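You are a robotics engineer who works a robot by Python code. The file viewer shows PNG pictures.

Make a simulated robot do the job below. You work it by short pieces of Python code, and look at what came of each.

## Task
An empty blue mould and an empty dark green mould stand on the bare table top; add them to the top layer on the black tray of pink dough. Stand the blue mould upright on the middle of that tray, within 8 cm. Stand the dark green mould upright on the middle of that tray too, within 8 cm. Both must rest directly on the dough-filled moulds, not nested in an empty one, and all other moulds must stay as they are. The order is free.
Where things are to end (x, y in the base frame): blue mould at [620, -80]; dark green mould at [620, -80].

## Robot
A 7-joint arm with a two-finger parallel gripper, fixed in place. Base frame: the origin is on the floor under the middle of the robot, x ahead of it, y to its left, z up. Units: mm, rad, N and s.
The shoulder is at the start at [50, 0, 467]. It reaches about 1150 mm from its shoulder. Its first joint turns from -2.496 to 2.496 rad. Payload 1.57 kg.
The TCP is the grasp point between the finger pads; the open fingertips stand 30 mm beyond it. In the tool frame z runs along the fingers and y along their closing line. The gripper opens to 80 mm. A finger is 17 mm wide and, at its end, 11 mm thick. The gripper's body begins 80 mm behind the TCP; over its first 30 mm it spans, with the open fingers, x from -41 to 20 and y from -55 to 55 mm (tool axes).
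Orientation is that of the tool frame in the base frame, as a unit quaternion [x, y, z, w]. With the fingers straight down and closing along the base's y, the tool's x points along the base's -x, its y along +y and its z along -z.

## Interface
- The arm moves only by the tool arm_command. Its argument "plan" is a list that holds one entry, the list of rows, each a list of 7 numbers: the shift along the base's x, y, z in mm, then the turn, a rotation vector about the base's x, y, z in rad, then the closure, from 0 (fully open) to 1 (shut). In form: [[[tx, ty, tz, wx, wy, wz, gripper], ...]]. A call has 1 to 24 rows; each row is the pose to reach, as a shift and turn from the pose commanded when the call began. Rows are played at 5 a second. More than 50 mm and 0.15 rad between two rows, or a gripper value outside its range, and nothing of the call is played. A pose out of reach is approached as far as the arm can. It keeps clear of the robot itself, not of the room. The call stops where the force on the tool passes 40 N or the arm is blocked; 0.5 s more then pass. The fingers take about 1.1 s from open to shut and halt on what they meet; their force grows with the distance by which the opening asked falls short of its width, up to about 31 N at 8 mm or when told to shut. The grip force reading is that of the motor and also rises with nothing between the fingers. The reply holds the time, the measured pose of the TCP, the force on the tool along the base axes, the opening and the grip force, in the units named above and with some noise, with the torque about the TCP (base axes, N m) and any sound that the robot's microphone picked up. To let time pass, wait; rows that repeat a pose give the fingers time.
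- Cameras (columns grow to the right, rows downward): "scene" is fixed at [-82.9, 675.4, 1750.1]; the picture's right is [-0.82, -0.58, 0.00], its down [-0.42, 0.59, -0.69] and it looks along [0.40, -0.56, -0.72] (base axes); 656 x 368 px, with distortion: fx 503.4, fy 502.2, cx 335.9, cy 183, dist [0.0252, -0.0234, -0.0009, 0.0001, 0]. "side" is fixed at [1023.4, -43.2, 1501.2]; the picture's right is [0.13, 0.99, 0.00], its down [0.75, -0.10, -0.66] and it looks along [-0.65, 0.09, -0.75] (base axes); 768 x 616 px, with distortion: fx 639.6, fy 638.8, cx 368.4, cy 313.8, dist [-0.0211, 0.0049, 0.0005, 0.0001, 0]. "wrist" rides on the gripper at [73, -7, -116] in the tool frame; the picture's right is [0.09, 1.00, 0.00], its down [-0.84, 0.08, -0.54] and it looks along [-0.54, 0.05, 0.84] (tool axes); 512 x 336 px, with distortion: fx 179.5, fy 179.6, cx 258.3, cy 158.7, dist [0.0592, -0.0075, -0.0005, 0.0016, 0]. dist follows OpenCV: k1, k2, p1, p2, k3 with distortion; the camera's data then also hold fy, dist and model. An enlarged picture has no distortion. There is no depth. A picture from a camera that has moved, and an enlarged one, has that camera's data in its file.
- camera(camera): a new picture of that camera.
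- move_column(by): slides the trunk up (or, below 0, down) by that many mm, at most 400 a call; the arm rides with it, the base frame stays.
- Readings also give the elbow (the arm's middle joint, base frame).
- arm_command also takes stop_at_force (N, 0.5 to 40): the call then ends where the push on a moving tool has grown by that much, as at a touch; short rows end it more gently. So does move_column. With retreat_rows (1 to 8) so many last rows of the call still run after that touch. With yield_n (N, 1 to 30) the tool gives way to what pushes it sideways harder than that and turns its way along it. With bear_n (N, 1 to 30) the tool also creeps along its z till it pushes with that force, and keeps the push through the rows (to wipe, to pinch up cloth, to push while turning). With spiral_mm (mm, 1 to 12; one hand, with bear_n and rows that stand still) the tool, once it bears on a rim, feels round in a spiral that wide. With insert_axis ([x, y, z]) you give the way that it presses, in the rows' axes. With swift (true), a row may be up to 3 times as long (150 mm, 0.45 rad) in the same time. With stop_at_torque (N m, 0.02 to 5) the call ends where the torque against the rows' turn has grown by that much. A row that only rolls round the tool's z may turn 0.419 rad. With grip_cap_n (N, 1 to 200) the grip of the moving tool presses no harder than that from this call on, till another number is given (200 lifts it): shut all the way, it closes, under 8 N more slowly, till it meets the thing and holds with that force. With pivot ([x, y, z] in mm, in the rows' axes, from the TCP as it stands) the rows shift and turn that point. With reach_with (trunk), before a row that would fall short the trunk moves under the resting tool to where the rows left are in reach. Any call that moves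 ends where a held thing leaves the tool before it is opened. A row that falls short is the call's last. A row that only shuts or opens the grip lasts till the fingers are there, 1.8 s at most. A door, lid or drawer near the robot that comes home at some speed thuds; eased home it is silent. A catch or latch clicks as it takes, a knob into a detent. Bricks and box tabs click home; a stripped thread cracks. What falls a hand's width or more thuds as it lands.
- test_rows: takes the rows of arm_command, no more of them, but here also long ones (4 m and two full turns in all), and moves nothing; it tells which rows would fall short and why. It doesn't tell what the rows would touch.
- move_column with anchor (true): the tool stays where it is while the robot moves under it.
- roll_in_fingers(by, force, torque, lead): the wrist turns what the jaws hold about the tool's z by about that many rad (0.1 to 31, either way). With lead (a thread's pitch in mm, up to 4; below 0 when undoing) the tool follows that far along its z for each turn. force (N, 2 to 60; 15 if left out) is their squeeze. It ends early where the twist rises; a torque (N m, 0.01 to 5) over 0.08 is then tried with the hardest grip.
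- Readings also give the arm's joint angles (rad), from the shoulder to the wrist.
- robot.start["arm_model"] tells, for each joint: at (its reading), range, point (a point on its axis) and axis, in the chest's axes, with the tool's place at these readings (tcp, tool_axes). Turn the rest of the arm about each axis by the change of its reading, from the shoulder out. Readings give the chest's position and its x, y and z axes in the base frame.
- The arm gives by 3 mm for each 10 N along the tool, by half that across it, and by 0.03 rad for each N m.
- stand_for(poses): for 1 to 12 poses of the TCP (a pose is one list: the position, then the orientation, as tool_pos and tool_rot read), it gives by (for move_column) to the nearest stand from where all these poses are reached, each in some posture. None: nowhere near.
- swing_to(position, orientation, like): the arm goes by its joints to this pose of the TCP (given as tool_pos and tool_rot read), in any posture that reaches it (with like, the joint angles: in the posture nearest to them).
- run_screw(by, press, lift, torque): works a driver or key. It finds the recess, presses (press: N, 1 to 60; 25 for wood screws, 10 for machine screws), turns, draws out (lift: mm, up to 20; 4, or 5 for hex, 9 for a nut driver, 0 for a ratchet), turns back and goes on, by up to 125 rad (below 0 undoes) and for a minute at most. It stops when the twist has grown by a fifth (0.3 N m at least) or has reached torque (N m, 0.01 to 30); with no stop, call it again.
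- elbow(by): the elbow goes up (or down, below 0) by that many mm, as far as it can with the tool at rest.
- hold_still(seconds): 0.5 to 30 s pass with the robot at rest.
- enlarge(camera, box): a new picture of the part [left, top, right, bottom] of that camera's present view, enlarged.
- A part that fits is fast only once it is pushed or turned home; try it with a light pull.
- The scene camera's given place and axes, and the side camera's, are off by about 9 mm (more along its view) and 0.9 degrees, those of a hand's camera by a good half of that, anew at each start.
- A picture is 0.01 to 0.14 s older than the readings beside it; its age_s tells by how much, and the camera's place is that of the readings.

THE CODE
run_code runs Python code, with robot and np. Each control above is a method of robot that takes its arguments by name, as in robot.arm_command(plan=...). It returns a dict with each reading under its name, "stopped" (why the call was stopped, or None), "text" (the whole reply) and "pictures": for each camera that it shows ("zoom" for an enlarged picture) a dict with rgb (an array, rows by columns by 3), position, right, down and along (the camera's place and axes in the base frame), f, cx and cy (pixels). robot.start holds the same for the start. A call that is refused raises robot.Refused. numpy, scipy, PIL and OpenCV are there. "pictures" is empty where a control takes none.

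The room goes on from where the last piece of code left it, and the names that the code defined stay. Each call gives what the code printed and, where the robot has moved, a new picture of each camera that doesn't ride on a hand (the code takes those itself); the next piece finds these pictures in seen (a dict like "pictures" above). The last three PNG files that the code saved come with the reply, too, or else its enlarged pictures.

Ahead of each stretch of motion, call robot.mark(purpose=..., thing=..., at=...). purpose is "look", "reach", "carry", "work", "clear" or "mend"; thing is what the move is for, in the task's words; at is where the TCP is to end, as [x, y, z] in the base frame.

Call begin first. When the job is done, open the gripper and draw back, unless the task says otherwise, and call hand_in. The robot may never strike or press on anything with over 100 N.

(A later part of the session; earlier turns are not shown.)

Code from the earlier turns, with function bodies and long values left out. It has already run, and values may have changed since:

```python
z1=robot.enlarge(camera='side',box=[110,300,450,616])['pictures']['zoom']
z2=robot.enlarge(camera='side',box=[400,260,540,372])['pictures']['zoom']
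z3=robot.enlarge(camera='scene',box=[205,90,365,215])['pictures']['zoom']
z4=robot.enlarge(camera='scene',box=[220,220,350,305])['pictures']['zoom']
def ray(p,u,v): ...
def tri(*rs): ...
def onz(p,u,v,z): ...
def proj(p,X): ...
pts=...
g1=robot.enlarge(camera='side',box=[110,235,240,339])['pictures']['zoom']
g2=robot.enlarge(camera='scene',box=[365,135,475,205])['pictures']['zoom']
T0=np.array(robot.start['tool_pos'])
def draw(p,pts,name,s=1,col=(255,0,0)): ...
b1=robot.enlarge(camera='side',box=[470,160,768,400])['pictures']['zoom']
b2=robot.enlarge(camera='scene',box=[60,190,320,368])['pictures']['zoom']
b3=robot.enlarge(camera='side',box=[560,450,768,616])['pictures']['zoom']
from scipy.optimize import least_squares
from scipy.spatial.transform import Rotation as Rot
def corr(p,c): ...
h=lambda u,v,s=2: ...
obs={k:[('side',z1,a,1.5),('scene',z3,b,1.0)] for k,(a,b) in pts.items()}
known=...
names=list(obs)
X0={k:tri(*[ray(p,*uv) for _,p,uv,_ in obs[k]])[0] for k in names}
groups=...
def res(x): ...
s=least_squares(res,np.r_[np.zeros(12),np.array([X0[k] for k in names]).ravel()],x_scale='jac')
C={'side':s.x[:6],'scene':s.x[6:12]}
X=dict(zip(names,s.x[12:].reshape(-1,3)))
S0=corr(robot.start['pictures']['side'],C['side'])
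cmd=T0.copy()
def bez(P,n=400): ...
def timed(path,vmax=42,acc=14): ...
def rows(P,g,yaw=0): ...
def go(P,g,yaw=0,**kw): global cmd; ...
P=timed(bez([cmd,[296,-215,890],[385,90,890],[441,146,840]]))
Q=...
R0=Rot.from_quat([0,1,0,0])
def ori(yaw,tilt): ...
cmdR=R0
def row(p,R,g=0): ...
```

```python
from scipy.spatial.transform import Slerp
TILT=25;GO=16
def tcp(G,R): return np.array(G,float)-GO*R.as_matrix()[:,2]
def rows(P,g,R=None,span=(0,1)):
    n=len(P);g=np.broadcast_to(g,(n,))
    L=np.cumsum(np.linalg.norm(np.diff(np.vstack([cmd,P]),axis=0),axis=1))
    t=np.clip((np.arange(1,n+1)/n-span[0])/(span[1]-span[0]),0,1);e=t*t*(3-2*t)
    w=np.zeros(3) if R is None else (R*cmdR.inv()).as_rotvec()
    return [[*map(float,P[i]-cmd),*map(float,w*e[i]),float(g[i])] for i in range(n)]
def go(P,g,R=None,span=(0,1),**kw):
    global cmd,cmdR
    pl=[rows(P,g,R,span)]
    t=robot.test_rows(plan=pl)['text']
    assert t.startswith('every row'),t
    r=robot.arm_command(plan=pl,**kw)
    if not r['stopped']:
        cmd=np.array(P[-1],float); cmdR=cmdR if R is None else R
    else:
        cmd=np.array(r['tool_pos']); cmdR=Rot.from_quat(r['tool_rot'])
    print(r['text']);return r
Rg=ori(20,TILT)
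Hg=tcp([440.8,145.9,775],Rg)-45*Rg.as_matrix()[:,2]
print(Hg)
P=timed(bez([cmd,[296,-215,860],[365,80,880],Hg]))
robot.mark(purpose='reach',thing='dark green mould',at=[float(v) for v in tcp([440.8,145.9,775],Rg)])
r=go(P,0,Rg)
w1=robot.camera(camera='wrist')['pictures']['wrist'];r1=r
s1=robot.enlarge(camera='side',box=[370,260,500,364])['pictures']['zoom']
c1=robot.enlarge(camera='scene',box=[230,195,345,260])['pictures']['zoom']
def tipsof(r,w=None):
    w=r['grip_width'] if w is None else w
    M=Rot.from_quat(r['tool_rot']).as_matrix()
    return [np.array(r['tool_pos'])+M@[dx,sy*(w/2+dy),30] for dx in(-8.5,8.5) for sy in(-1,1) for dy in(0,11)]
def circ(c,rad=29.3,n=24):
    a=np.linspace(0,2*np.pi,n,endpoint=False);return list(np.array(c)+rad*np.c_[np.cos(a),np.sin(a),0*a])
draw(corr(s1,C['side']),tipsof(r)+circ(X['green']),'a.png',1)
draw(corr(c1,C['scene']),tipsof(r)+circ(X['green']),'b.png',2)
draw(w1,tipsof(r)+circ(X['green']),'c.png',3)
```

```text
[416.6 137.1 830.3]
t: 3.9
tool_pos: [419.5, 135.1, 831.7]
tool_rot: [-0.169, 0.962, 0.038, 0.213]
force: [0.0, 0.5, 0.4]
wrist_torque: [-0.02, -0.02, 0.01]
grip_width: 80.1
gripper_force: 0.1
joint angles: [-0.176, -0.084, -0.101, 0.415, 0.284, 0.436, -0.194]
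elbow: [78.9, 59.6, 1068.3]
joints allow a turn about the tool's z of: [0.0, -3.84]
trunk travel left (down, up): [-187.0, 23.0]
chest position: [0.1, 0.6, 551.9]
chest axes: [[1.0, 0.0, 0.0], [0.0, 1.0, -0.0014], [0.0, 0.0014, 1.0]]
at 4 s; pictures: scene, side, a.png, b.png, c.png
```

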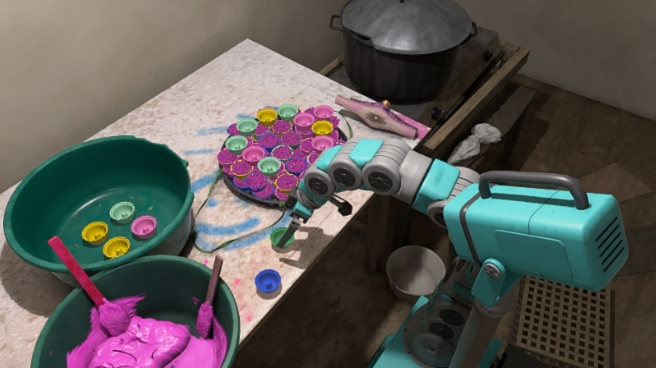

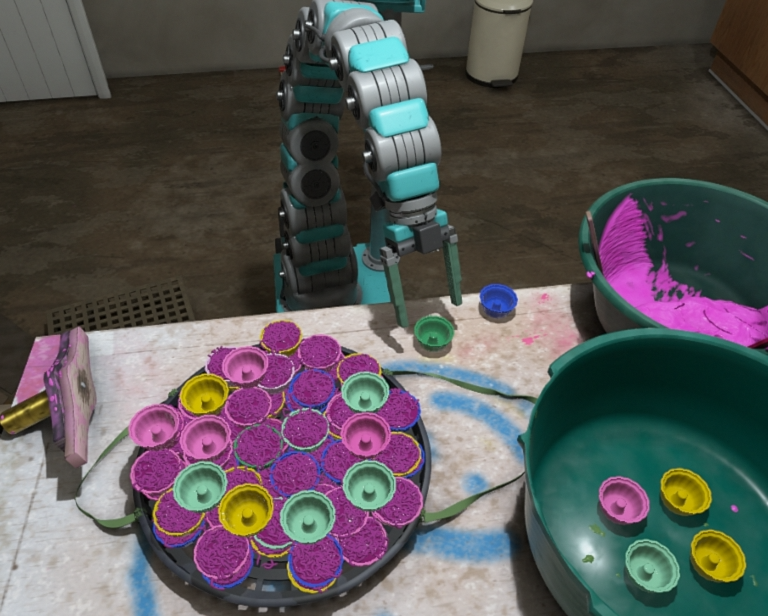

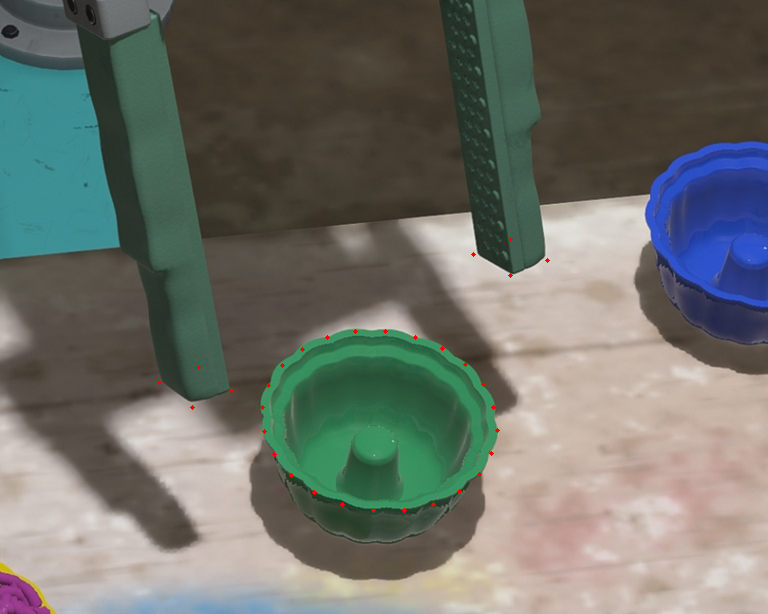

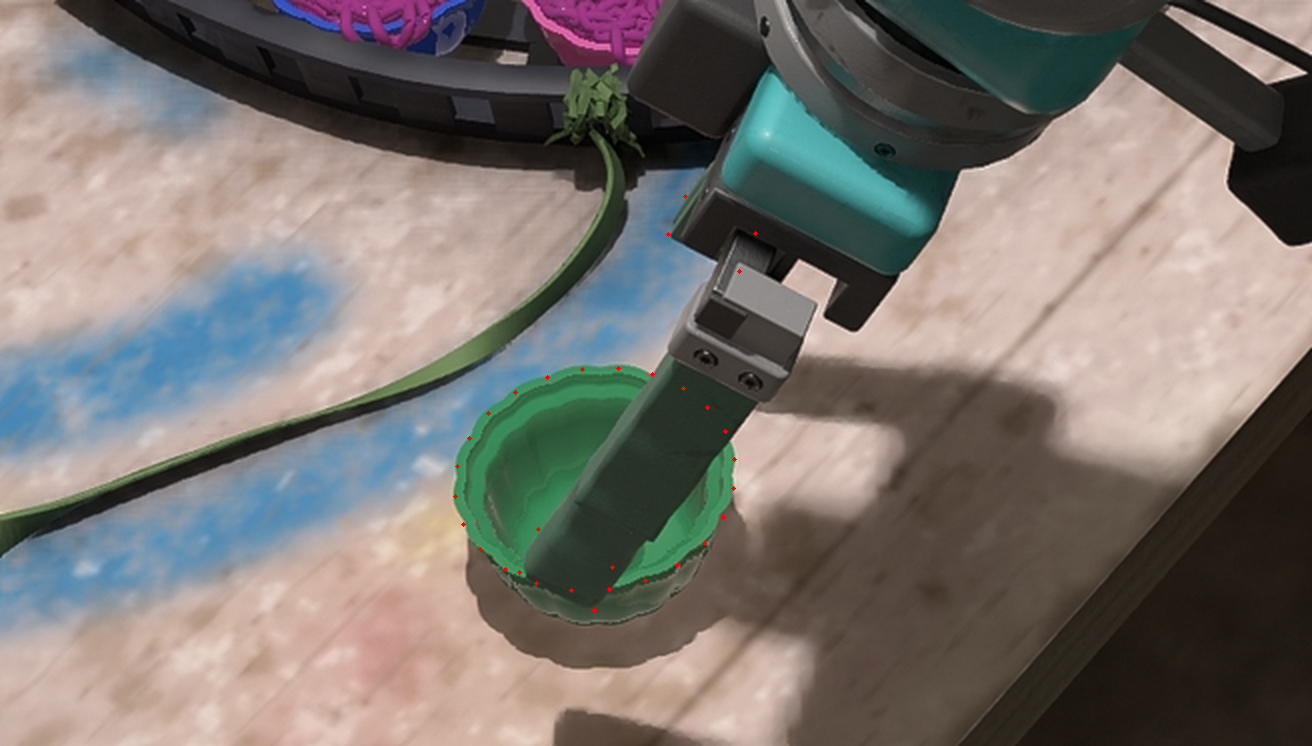

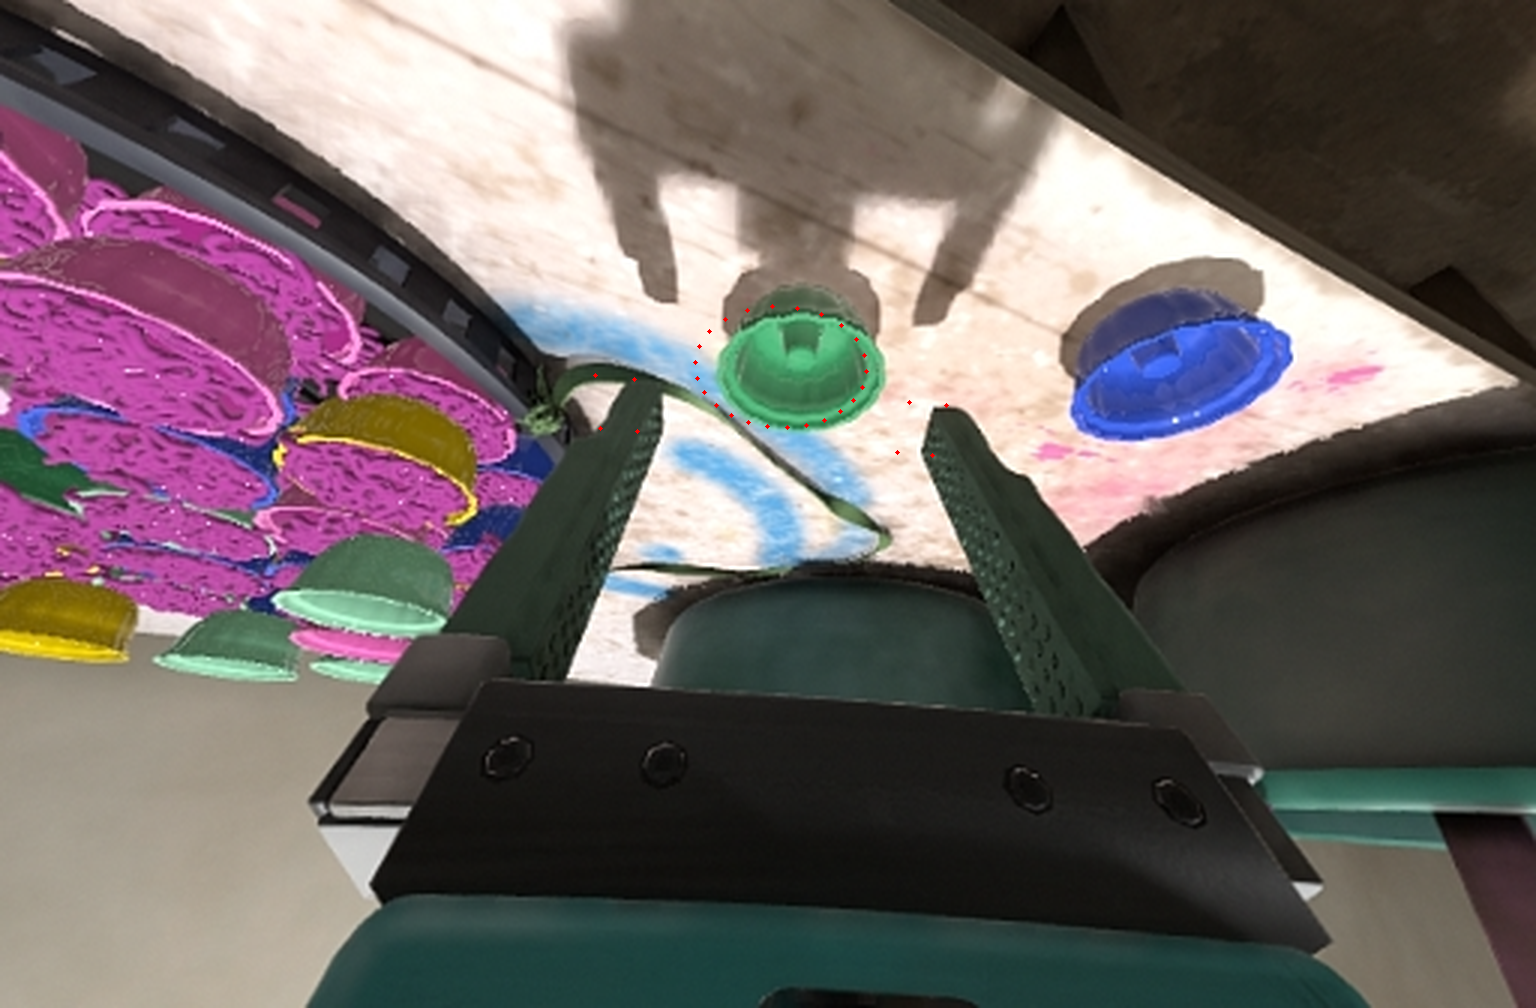

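```python
print(robot.camera(camera='wrist')['text'])
Tg=tcp([440.8,145.9,775],Rg)
r=go(timed(bez([cmd,Tg]),vmax=18,acc=8),0);r2=r
print('cmd',cmd)
w2=robot.camera(camera='wrist')['pictures']['wrist']
s1=robot.enlarge(camera='side',box=[370,270,500,374])['pictures']['zoom']
c1=robot.enlarge(camera='scene',box=[230,205,345,270])['pictures']['zoom']
draw(corr(s1,C['side']),tipsof(r)+circ(X['green']),'a.png',1)
draw(corr(c1,C['scene']),tipsof(r)+circ(X['green']),'b.png',2)
draw(w2,tipsof(r)+circ(X['green']),'c.png',3)
print('mould in tool frame',Rot.from_quat(r['tool_rot']).inv().apply(X['green']-r['tool_pos']))
```

```text
taken
t: 5.9
tool_pos: [435.0, 143.2, 790.5]
tool_rot: [-0.169, 0.962, 0.038, 0.213]
force: [0.3, 0.2, -0.4]
wrist_torque: [0.03, 0.0, -0.03]
grip_width: 80.1
gripper_force: 0.1
joint angles: [-0.211, -0.075, -0.108, 0.447, 0.297, 0.386, -0.199]
elbow: [99.2, 62.1, 1058.9]
joints allow a turn about the tool's z of: [0.0, -3.665]
trunk travel left (down, up): [-187.0, 23.0]
chest position: [0.1, 0.6, 551.9]
chest axes: [[1.0, 0.0, 0.0], [0.0, 1.0, -0.0014], [0.0, 0.0014, 1.0]]
cmd [434.4 143.6 789.5]
mould in tool frame [-0.1  0.5 15. ]
at 6 s; pictures: scene, side, a.png, b.png, c.png
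```

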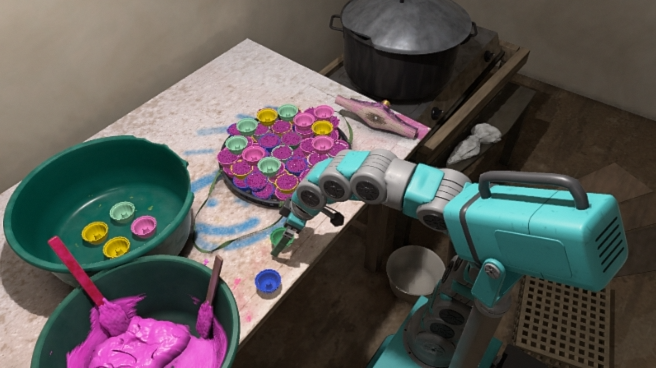

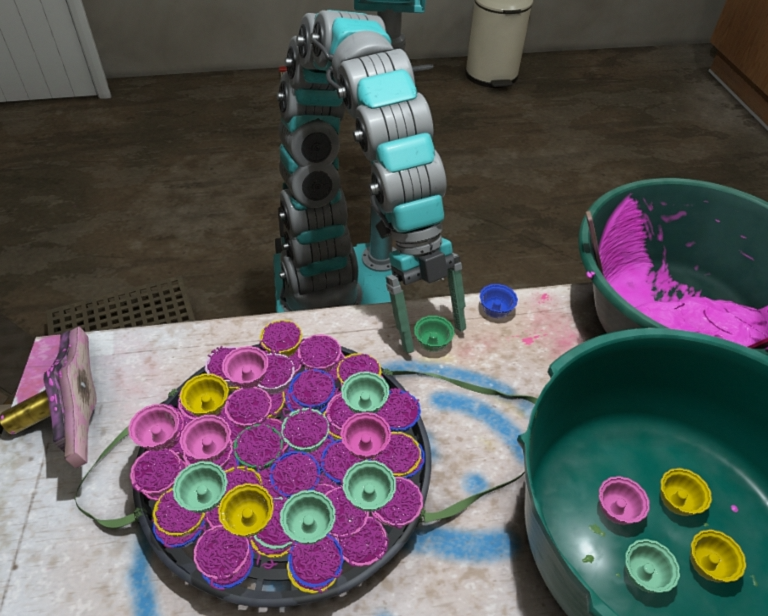

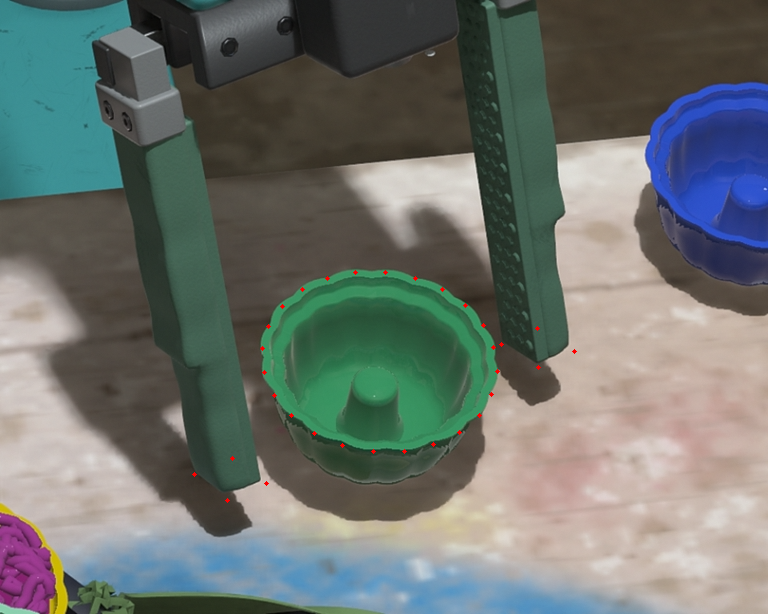

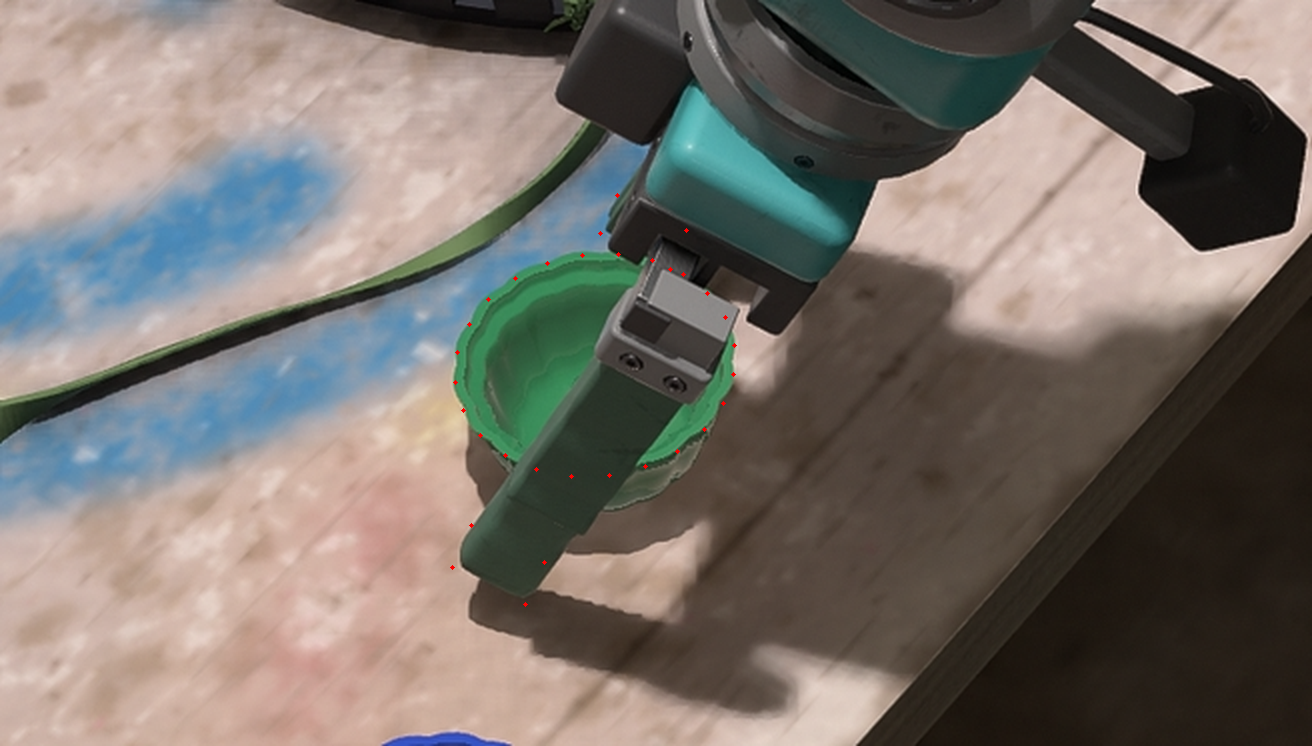

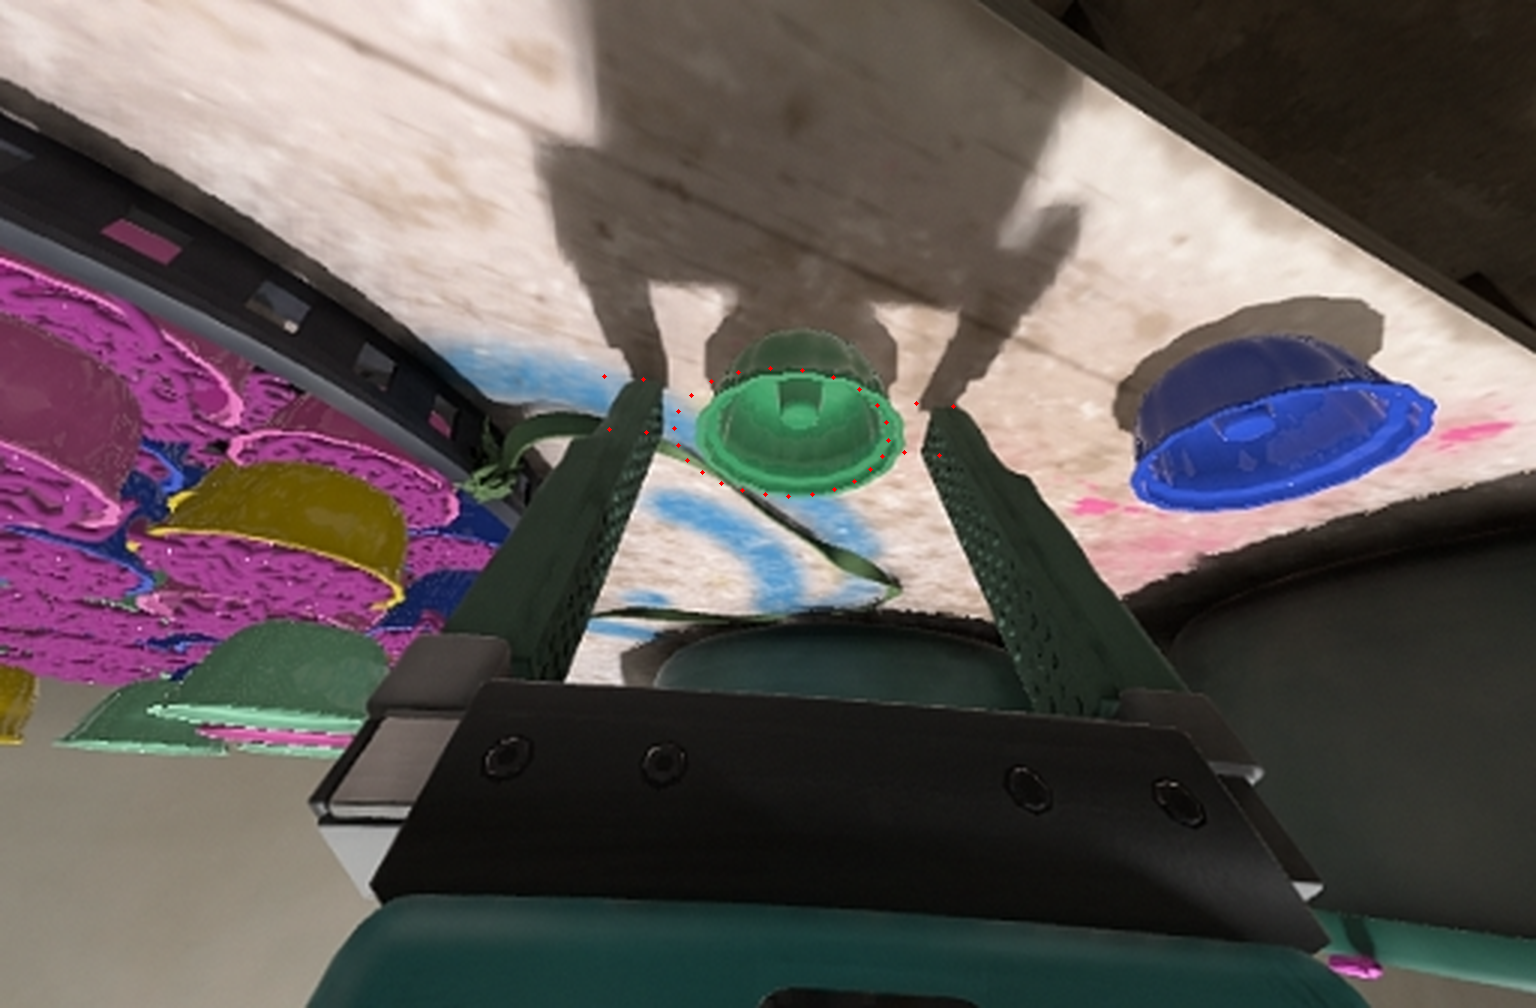

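```python
r=robot.arm_command(plan=[[[0,0,0,0,0,0,1.0]]],grip_cap_n=8);print(r['text']);r3=r
w3=robot.camera(camera='wrist')['pictures']['wrist']
wz3=robot.enlarge(camera='wrist',box=[190,90,342,190])['pictures']['zoom']
s1=robot.enlarge(camera='side',box=[370,270,500,374])['pictures']['zoom']
draw(corr(s1,C['side']),tipsof(r)+circ(X['green']),'a.png',1)
draw(wz3,[[0,0,0]],'c.png',2)
```

```text
t: 8.2
tool_pos: [435.1, 143.7, 790.4]
tool_rot: [-0.169, 0.962, 0.034, 0.212]
force: [0.2, -0.6, 1.5]
mean force: [0.02, 0.05, 0.26]
wrist_torque: [-0.01, -0.02, -0.01]
grip_width: 56.6
gripper_force: 7.9
joint angles: [-0.213, -0.075, -0.113, 0.445, 0.297, 0.387, -0.197]
elbow: [100.5, 65.6, 1059.5]
joints allow a turn about the tool's z of: [0.0, -3.665]
trunk travel left (down, up): [-187.0, 23.0]
chest position: [0.1, 0.6, 552.0]
chest axes: [[1.0, 0.0, 0.0], [0.0, 1.0, -0.0014], [0.0, 0.0014, 1.0]]
at 8 s; pictures: scene, side, a.png, c.png
```

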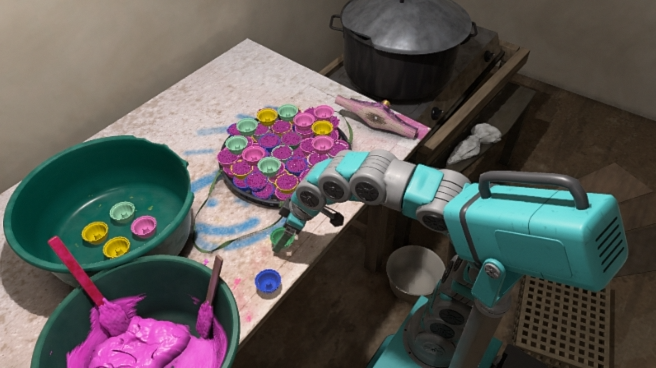

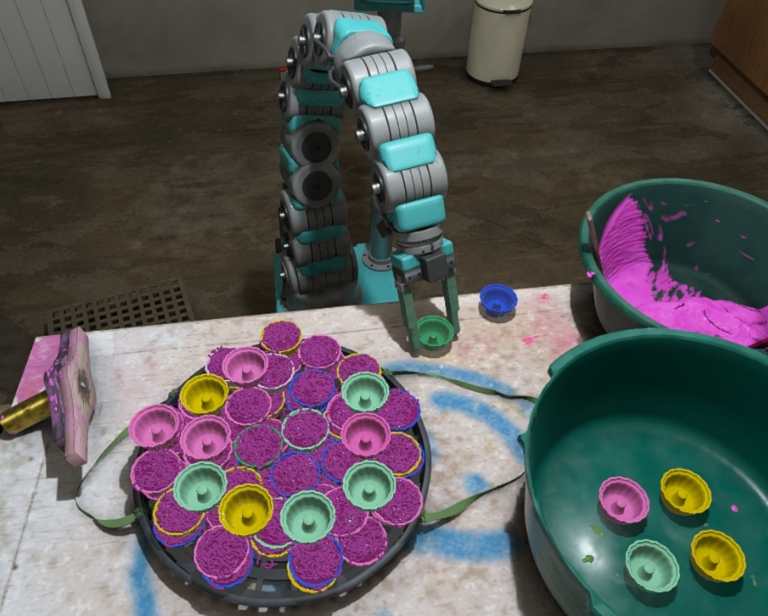

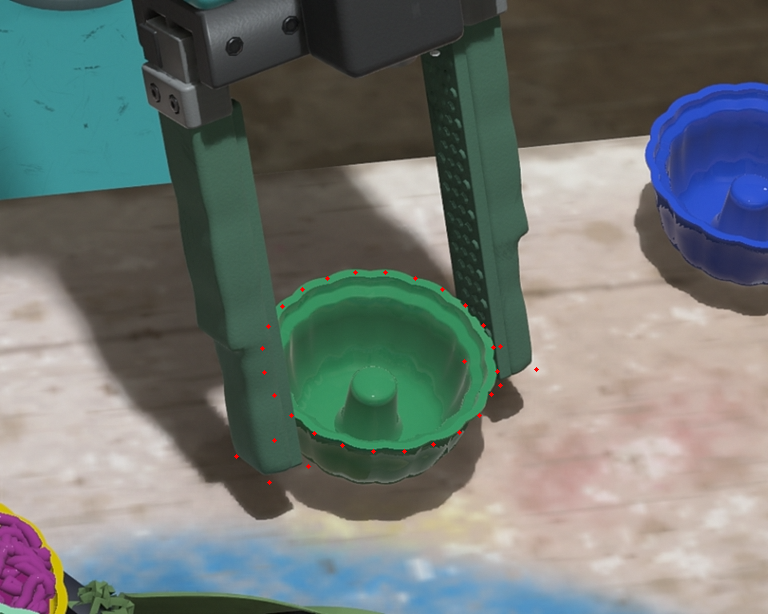

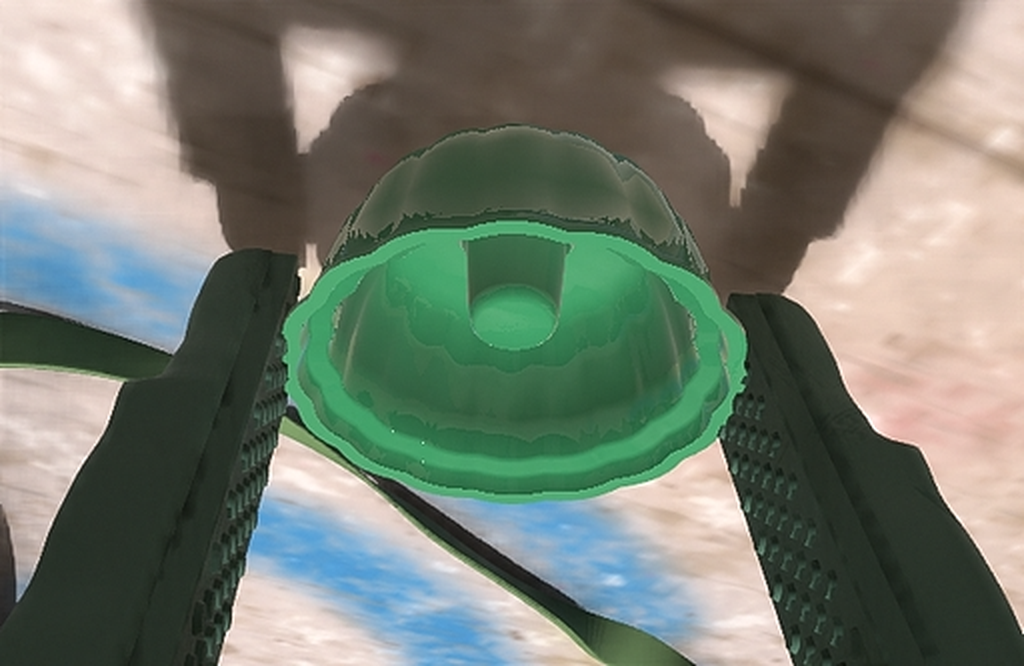

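```python
Rp=ori(-8,TILT)
Gp=np.array([662.5,-70.5,843.4-1])
Hp=tcp(Gp+[0,0,20],Rp)
path=bez([cmd,cmd+[0,0,130],[470,100,935],[Hp[0]-15,Hp[1]+10,925],[Hp[0],Hp[1],930],Hp])
def clear(path,extra=()):
    out={}
    E={k:X[k] for k in 'ABCDEFGHIJ'};E.update(dict(extra))
    E['fy']=onz(corr(z1,C['side']),538,135,812.5)+[0,0,5];E['fb']=onz(corr(z1,C['side']),612,212,812.5)+[0,0,5]
    for k,c in E.items():
        G=path+[6.5,0,-14]
        dh=np.linalg.norm(G[:,:2]-c[:2],axis=1)-59;dz=G[:,2]-31-c[2]
        out[k]=round(float(np.min(np.maximum(dh,dz))),1)
    return out
cl=clear(path);print(cl,path[:,2].max())
P=timed(path,vmax=34,acc=9);print(P)
assert min(cl[k] for k in('I','J','fy','fb'))>18
robot.mark(purpose='carry',thing='dark green mould',at=[float(v) for v in tcp(Gp,Rp)])
r=go(P,1,Rp,span=(.15,.85));r4=r
wz4=robot.enlarge(camera='wrist',box=[190,90,342,190])['pictures']['zoom']
s1=robot.enlarge(camera='side',box=[215,390,385,526])['pictures']['zoom']
c1=robot.enlarge(camera='scene',box=[215,95,330,160])['pictures']['zoom']
Gn=np.array(r['tool_pos'])+Rot.from_quat(r['tool_rot']).apply([0,0,15]);print(Gn)
draw(corr(s1,C['side']),tipsof(r)+circ(Gn),'a.png',1)
draw(corr(c1,C['scene']),tipsof(r)+circ(Gn),'b.png',2)
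draw(wz4,[[0,0,0]],'c.png',2)
```

```text
{'A': 77.9, 'B': 89.9, 'C': 116.0, 'D': 52.1, 'E': 47.3, 'F': 16.0, 'G': 9.1, 'H': 28.2, 'I': 20.0, 'J': 25.4, 'fy': 35.2, 'fb': 43.9} 923.2998288468217
[[434.5 143.6 794.8]
 [434.8 143.1 809.1]
 [436.8 140.9 832. ]
 [444.1 133.  862. ]
 [459.2 117.2 887.2]
 [479.8  96.4 903.5]
 [502.7  73.8 913.3]
 [526.4  50.7 919.1]
 [550.5  27.5 922.2]
 [574.8   4.4 923.3]
 [599.4 -18.6 922.4]
 [623.9 -41.2 918.6]
 [645.1 -60.4 909.3]
 [654.6 -68.6 892.8]
 [655.8 -69.5 880.5]
 [655.8 -69.6 876.9]]
t: 11.8
tool_pos: [656.9, -69.9, 876.7]
tool_rot: [0.067, 0.974, -0.016, 0.216]
force: [0.1, 0.1, -0.2]
wrist_torque: [0.03, 0.0, -0.02]
grip_width: 56.6
gripper_force: 7.7
joint angles: [0.183, 0.148, -0.033, 0.148, 0.061, 0.555, 0.017]
elbow: [319.9, -30.0, 1043.7]
joints allow a turn about the tool's z of: [2.967, -2.967]
trunk travel left (down, up): [-187.0, 23.0]
chest position: [0.5, 0.4, 552.2]
chest axes: [[1.0, 0.0, -0.0017], [0.0, 1.0, -0.0007], [0.0017, 0.0007, 1.0]]
[663.2 -70.8 863.1]
at 12 s; pictures: scene, side, a.png, b.png, c.png
```

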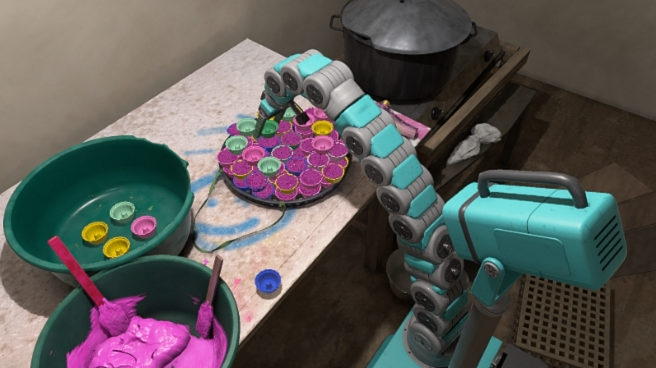

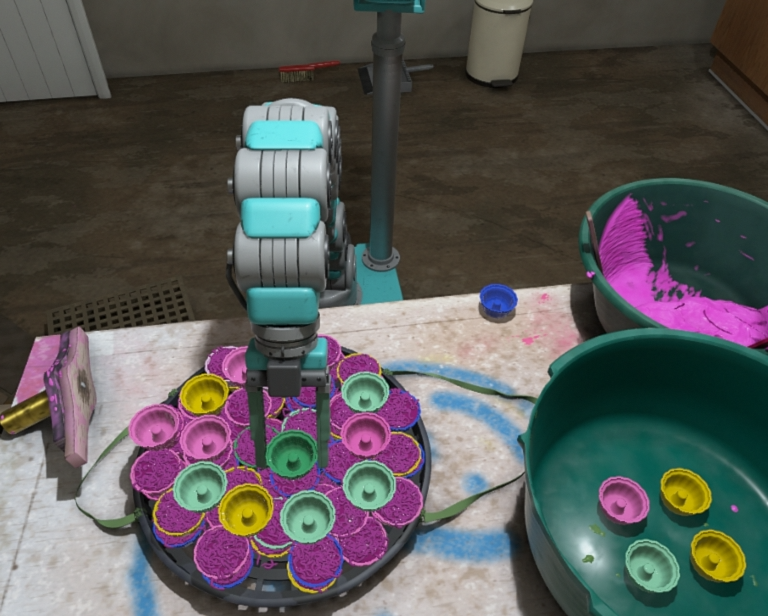

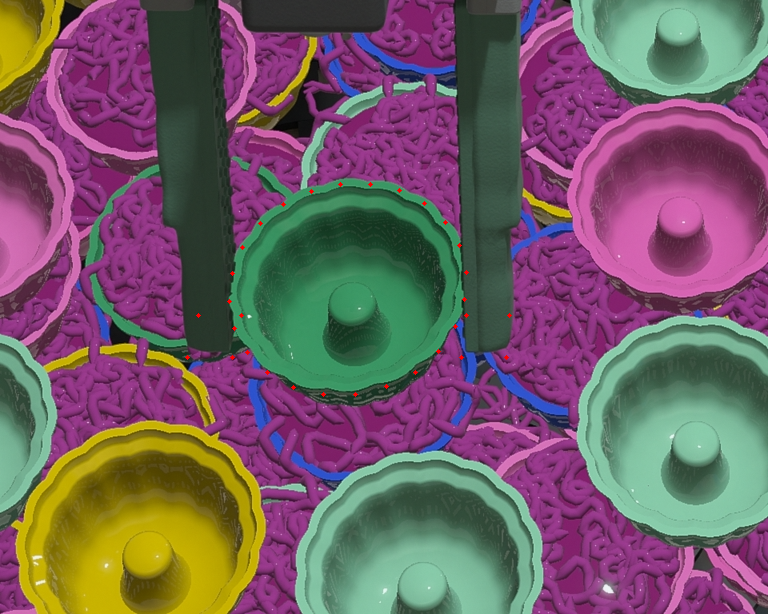

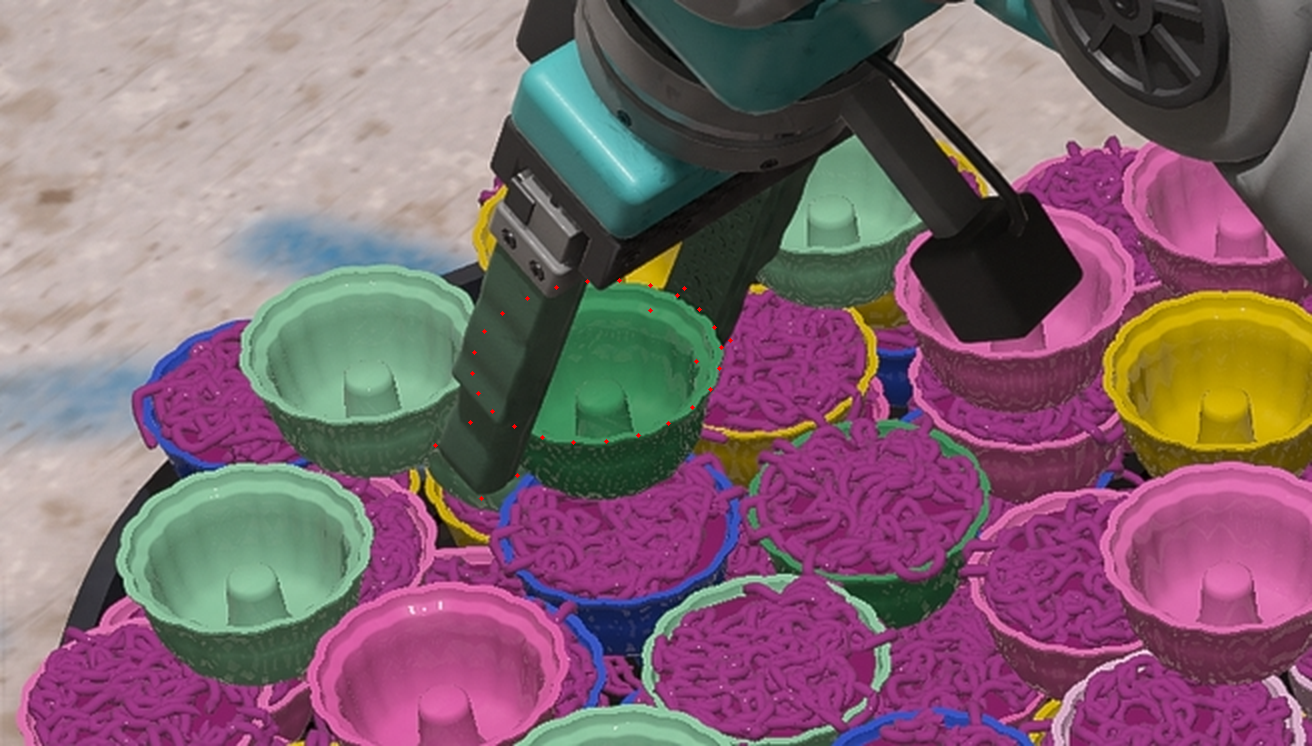

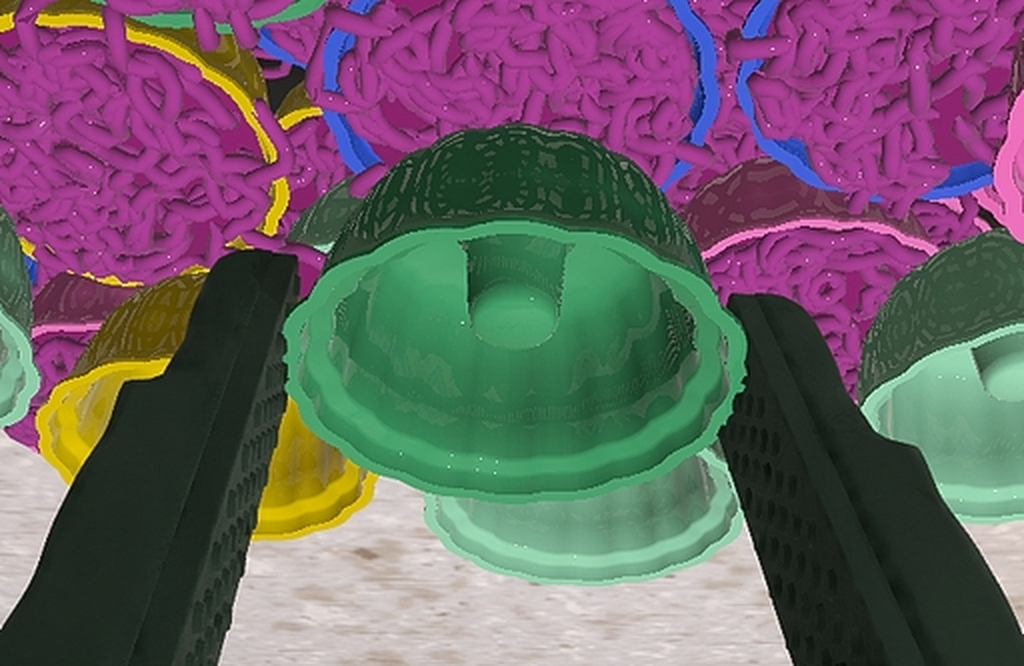

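```python
dz=np.array([4,9,13,16,18,19.5,20.5,21.5,22.5])
r=go(cmd-np.outer(dz,[0,0,1]),1,stop_at_force=2.0);r5=r
def look(r):
    global wz,s1,c1
    wz=robot.enlarge(camera='wrist',box=[190,90,342,190])['pictures']['zoom']
    s1=robot.enlarge(camera='side',box=[215,380,385,516])['pictures']['zoom']
    c1=robot.enlarge(camera='scene',box=[215,100,330,165])['pictures']['zoom']
    Gn=np.array(r['tool_pos'])+Rot.from_quat(r['tool_rot']).apply([0,0,15]);print('rim',Gn)
    draw(corr(s1,C['side']),circ(Gn),'a.png',1)
    draw(corr(c1,C['scene']),circ(Gn),'b.png',2)
    draw(wz,[[0,0,0]],'c.png',2)
look(r)
```

```text
t: 14.0
tool_pos: [657.9, -70.2, 857.9]
tool_rot: [0.067, 0.974, -0.016, 0.216]
force: [0.3, -0.2, 0.2]
wrist_torque: [0.02, -0.01, -0.01]
grip_width: 56.6
gripper_force: 7.5
joint angles: [0.18, 0.138, -0.035, 0.18, 0.063, 0.522, 0.014]
elbow: [313.0, -25.9, 1042.6]
joints allow a turn about the tool's z of: [2.967, -2.967]
trunk travel left (down, up): [-187.0, 23.0]
chest position: [0.5, 0.4, 552.2]
chest axes: [[1.0, 0.0, -0.0017], [0.0, 1.0, -0.0007], [0.0017, 0.0007, 1.0]]
stopped in row 9: the force on the tool changed by as much as was asked; the commanded pose now lies on the row's line, as far along as the tool got
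rim [664.2 -71.1 844.3]
at 14 s; pictures: scene, side, a.png, b.png, c.png
```

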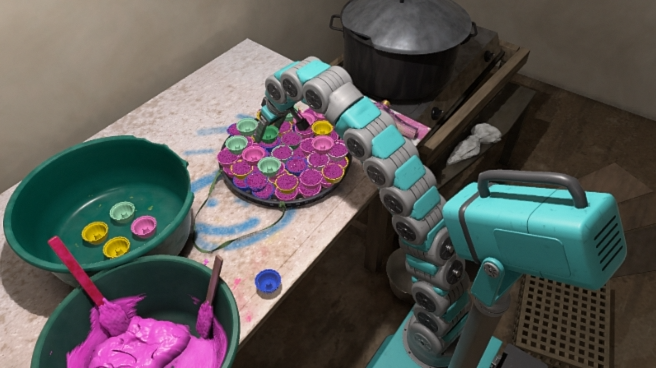

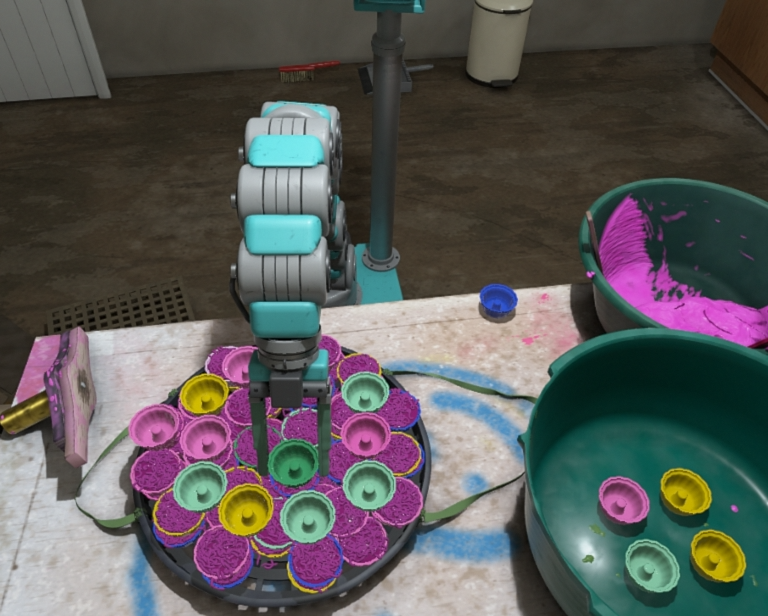

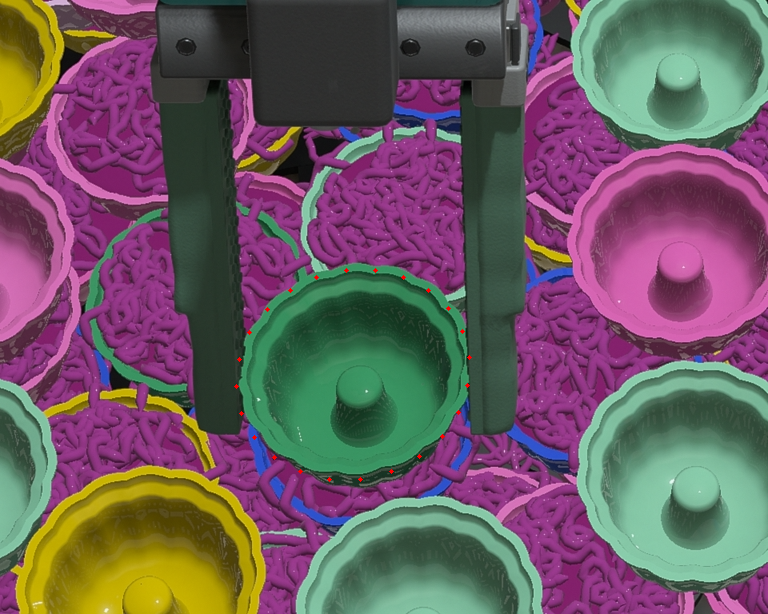

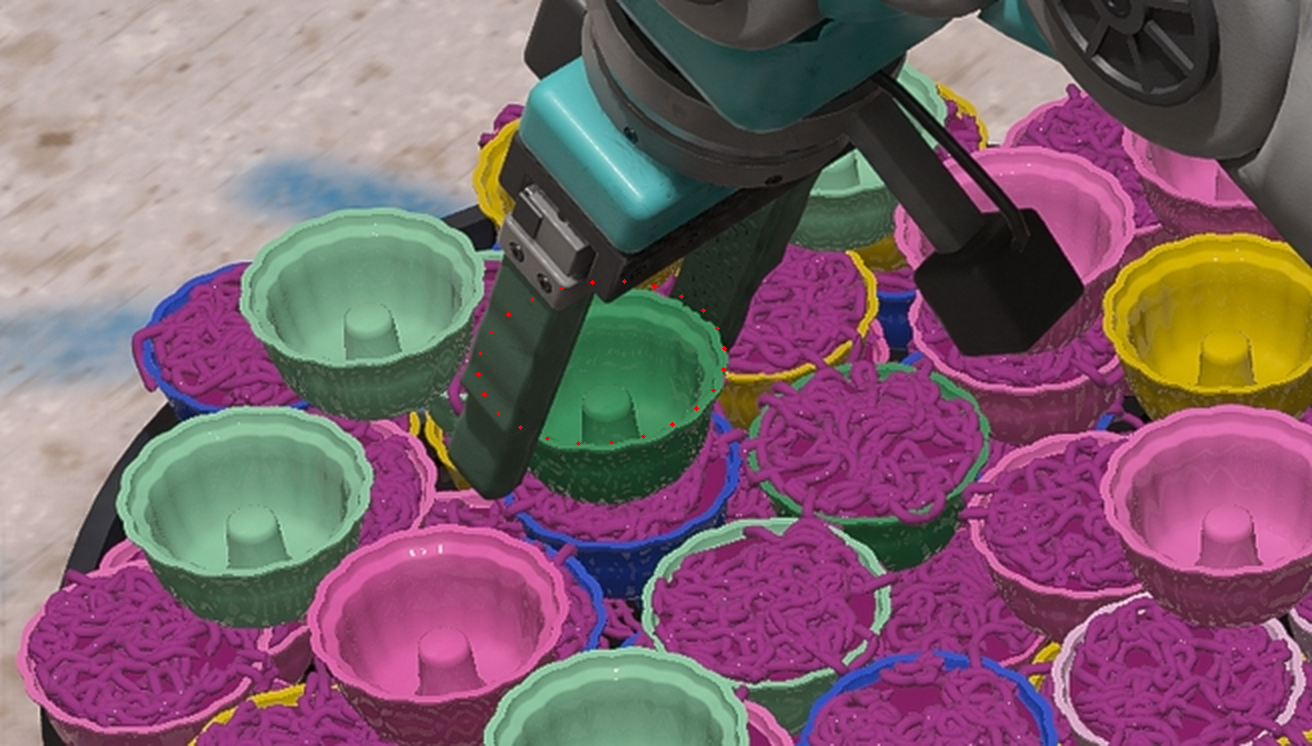

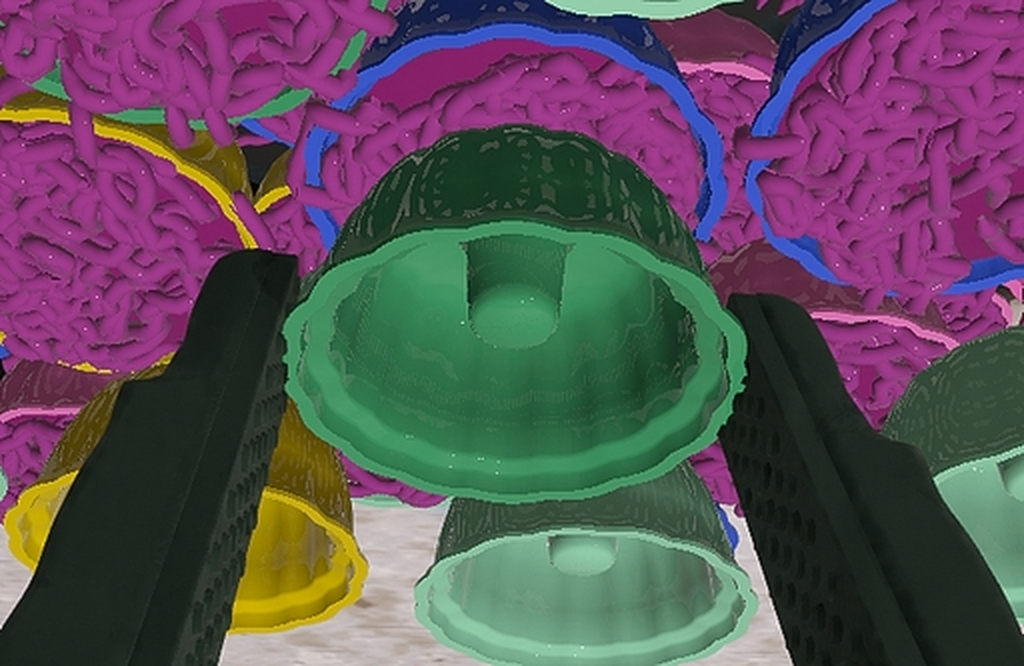

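```python
cmd=np.array([Hp[0],Hp[1],857.9]);cmdR=Rp
U=cmd+[-18,3,42]
robot.mark(purpose='clear',thing='dark green mould',at=[float(v) for v in U])
r=robot.arm_command(plan=[[[0,0,0,0,0,0,0.1]]]);print(r['text'])
assert r['grip_width']>67
r=go(timed(bez([cmd,cmd+[-4,0,22],U]),vmax=22,acc=11),0.1)
look(r)
```

```text
t: 15.3
tool_pos: [656.3, -69.3, 857.3]
tool_rot: [0.067, 0.974, -0.016, 0.216]
force: [0.0, -0.6, 1.1]
mean force: [0.03, -0.16, 0.05]
wrist_torque: [-0.02, -0.01, 0.0]
grip_width: 71.8
gripper_force: 0.0
joint angles: [0.18, 0.136, -0.035, 0.182, 0.063, 0.524, 0.014]
elbow: [312.4, -25.1, 1043.4]
joints allow a turn about the tool's z of: [2.967, -2.967]
trunk travel left (down, up): [-187.0, 23.0]
chest position: [0.5, 0.4, 552.2]
chest axes: [[1.0, 0.0, -0.0016], [0.0, 1.0, -0.0007], [0.0016, 0.0007, 1.0]]
t: 16.6
tool_pos: [637.8, -66.4, 898.0]
tool_rot: [0.067, 0.974, -0.016, 0.216]
force: [-0.8, 0.3, 0.3]
wrist_torque: [0.0, -0.02, 0.0]
grip_width: 71.8
gripper_force: 0.0
joint angles: [0.18, 0.138, -0.031, 0.138, 0.059, 0.578, 0.019]
elbow: [305.6, -25.1, 1056.5]
joints allow a turn about the tool's z of: [2.967, -2.967]
trunk travel left (down, up): [-187.0, 23.0]
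chest position: [0.4, 0.4, 552.2]
chest axes: [[1.0, 0.0, -0.0015], [0.0, 1.0, -0.0007], [0.0015, 0.0007, 1.0]]
rim [644.1 -67.3 884.4]
at 17 s; pictures: scene, side, a.png, b.png, c.png
```

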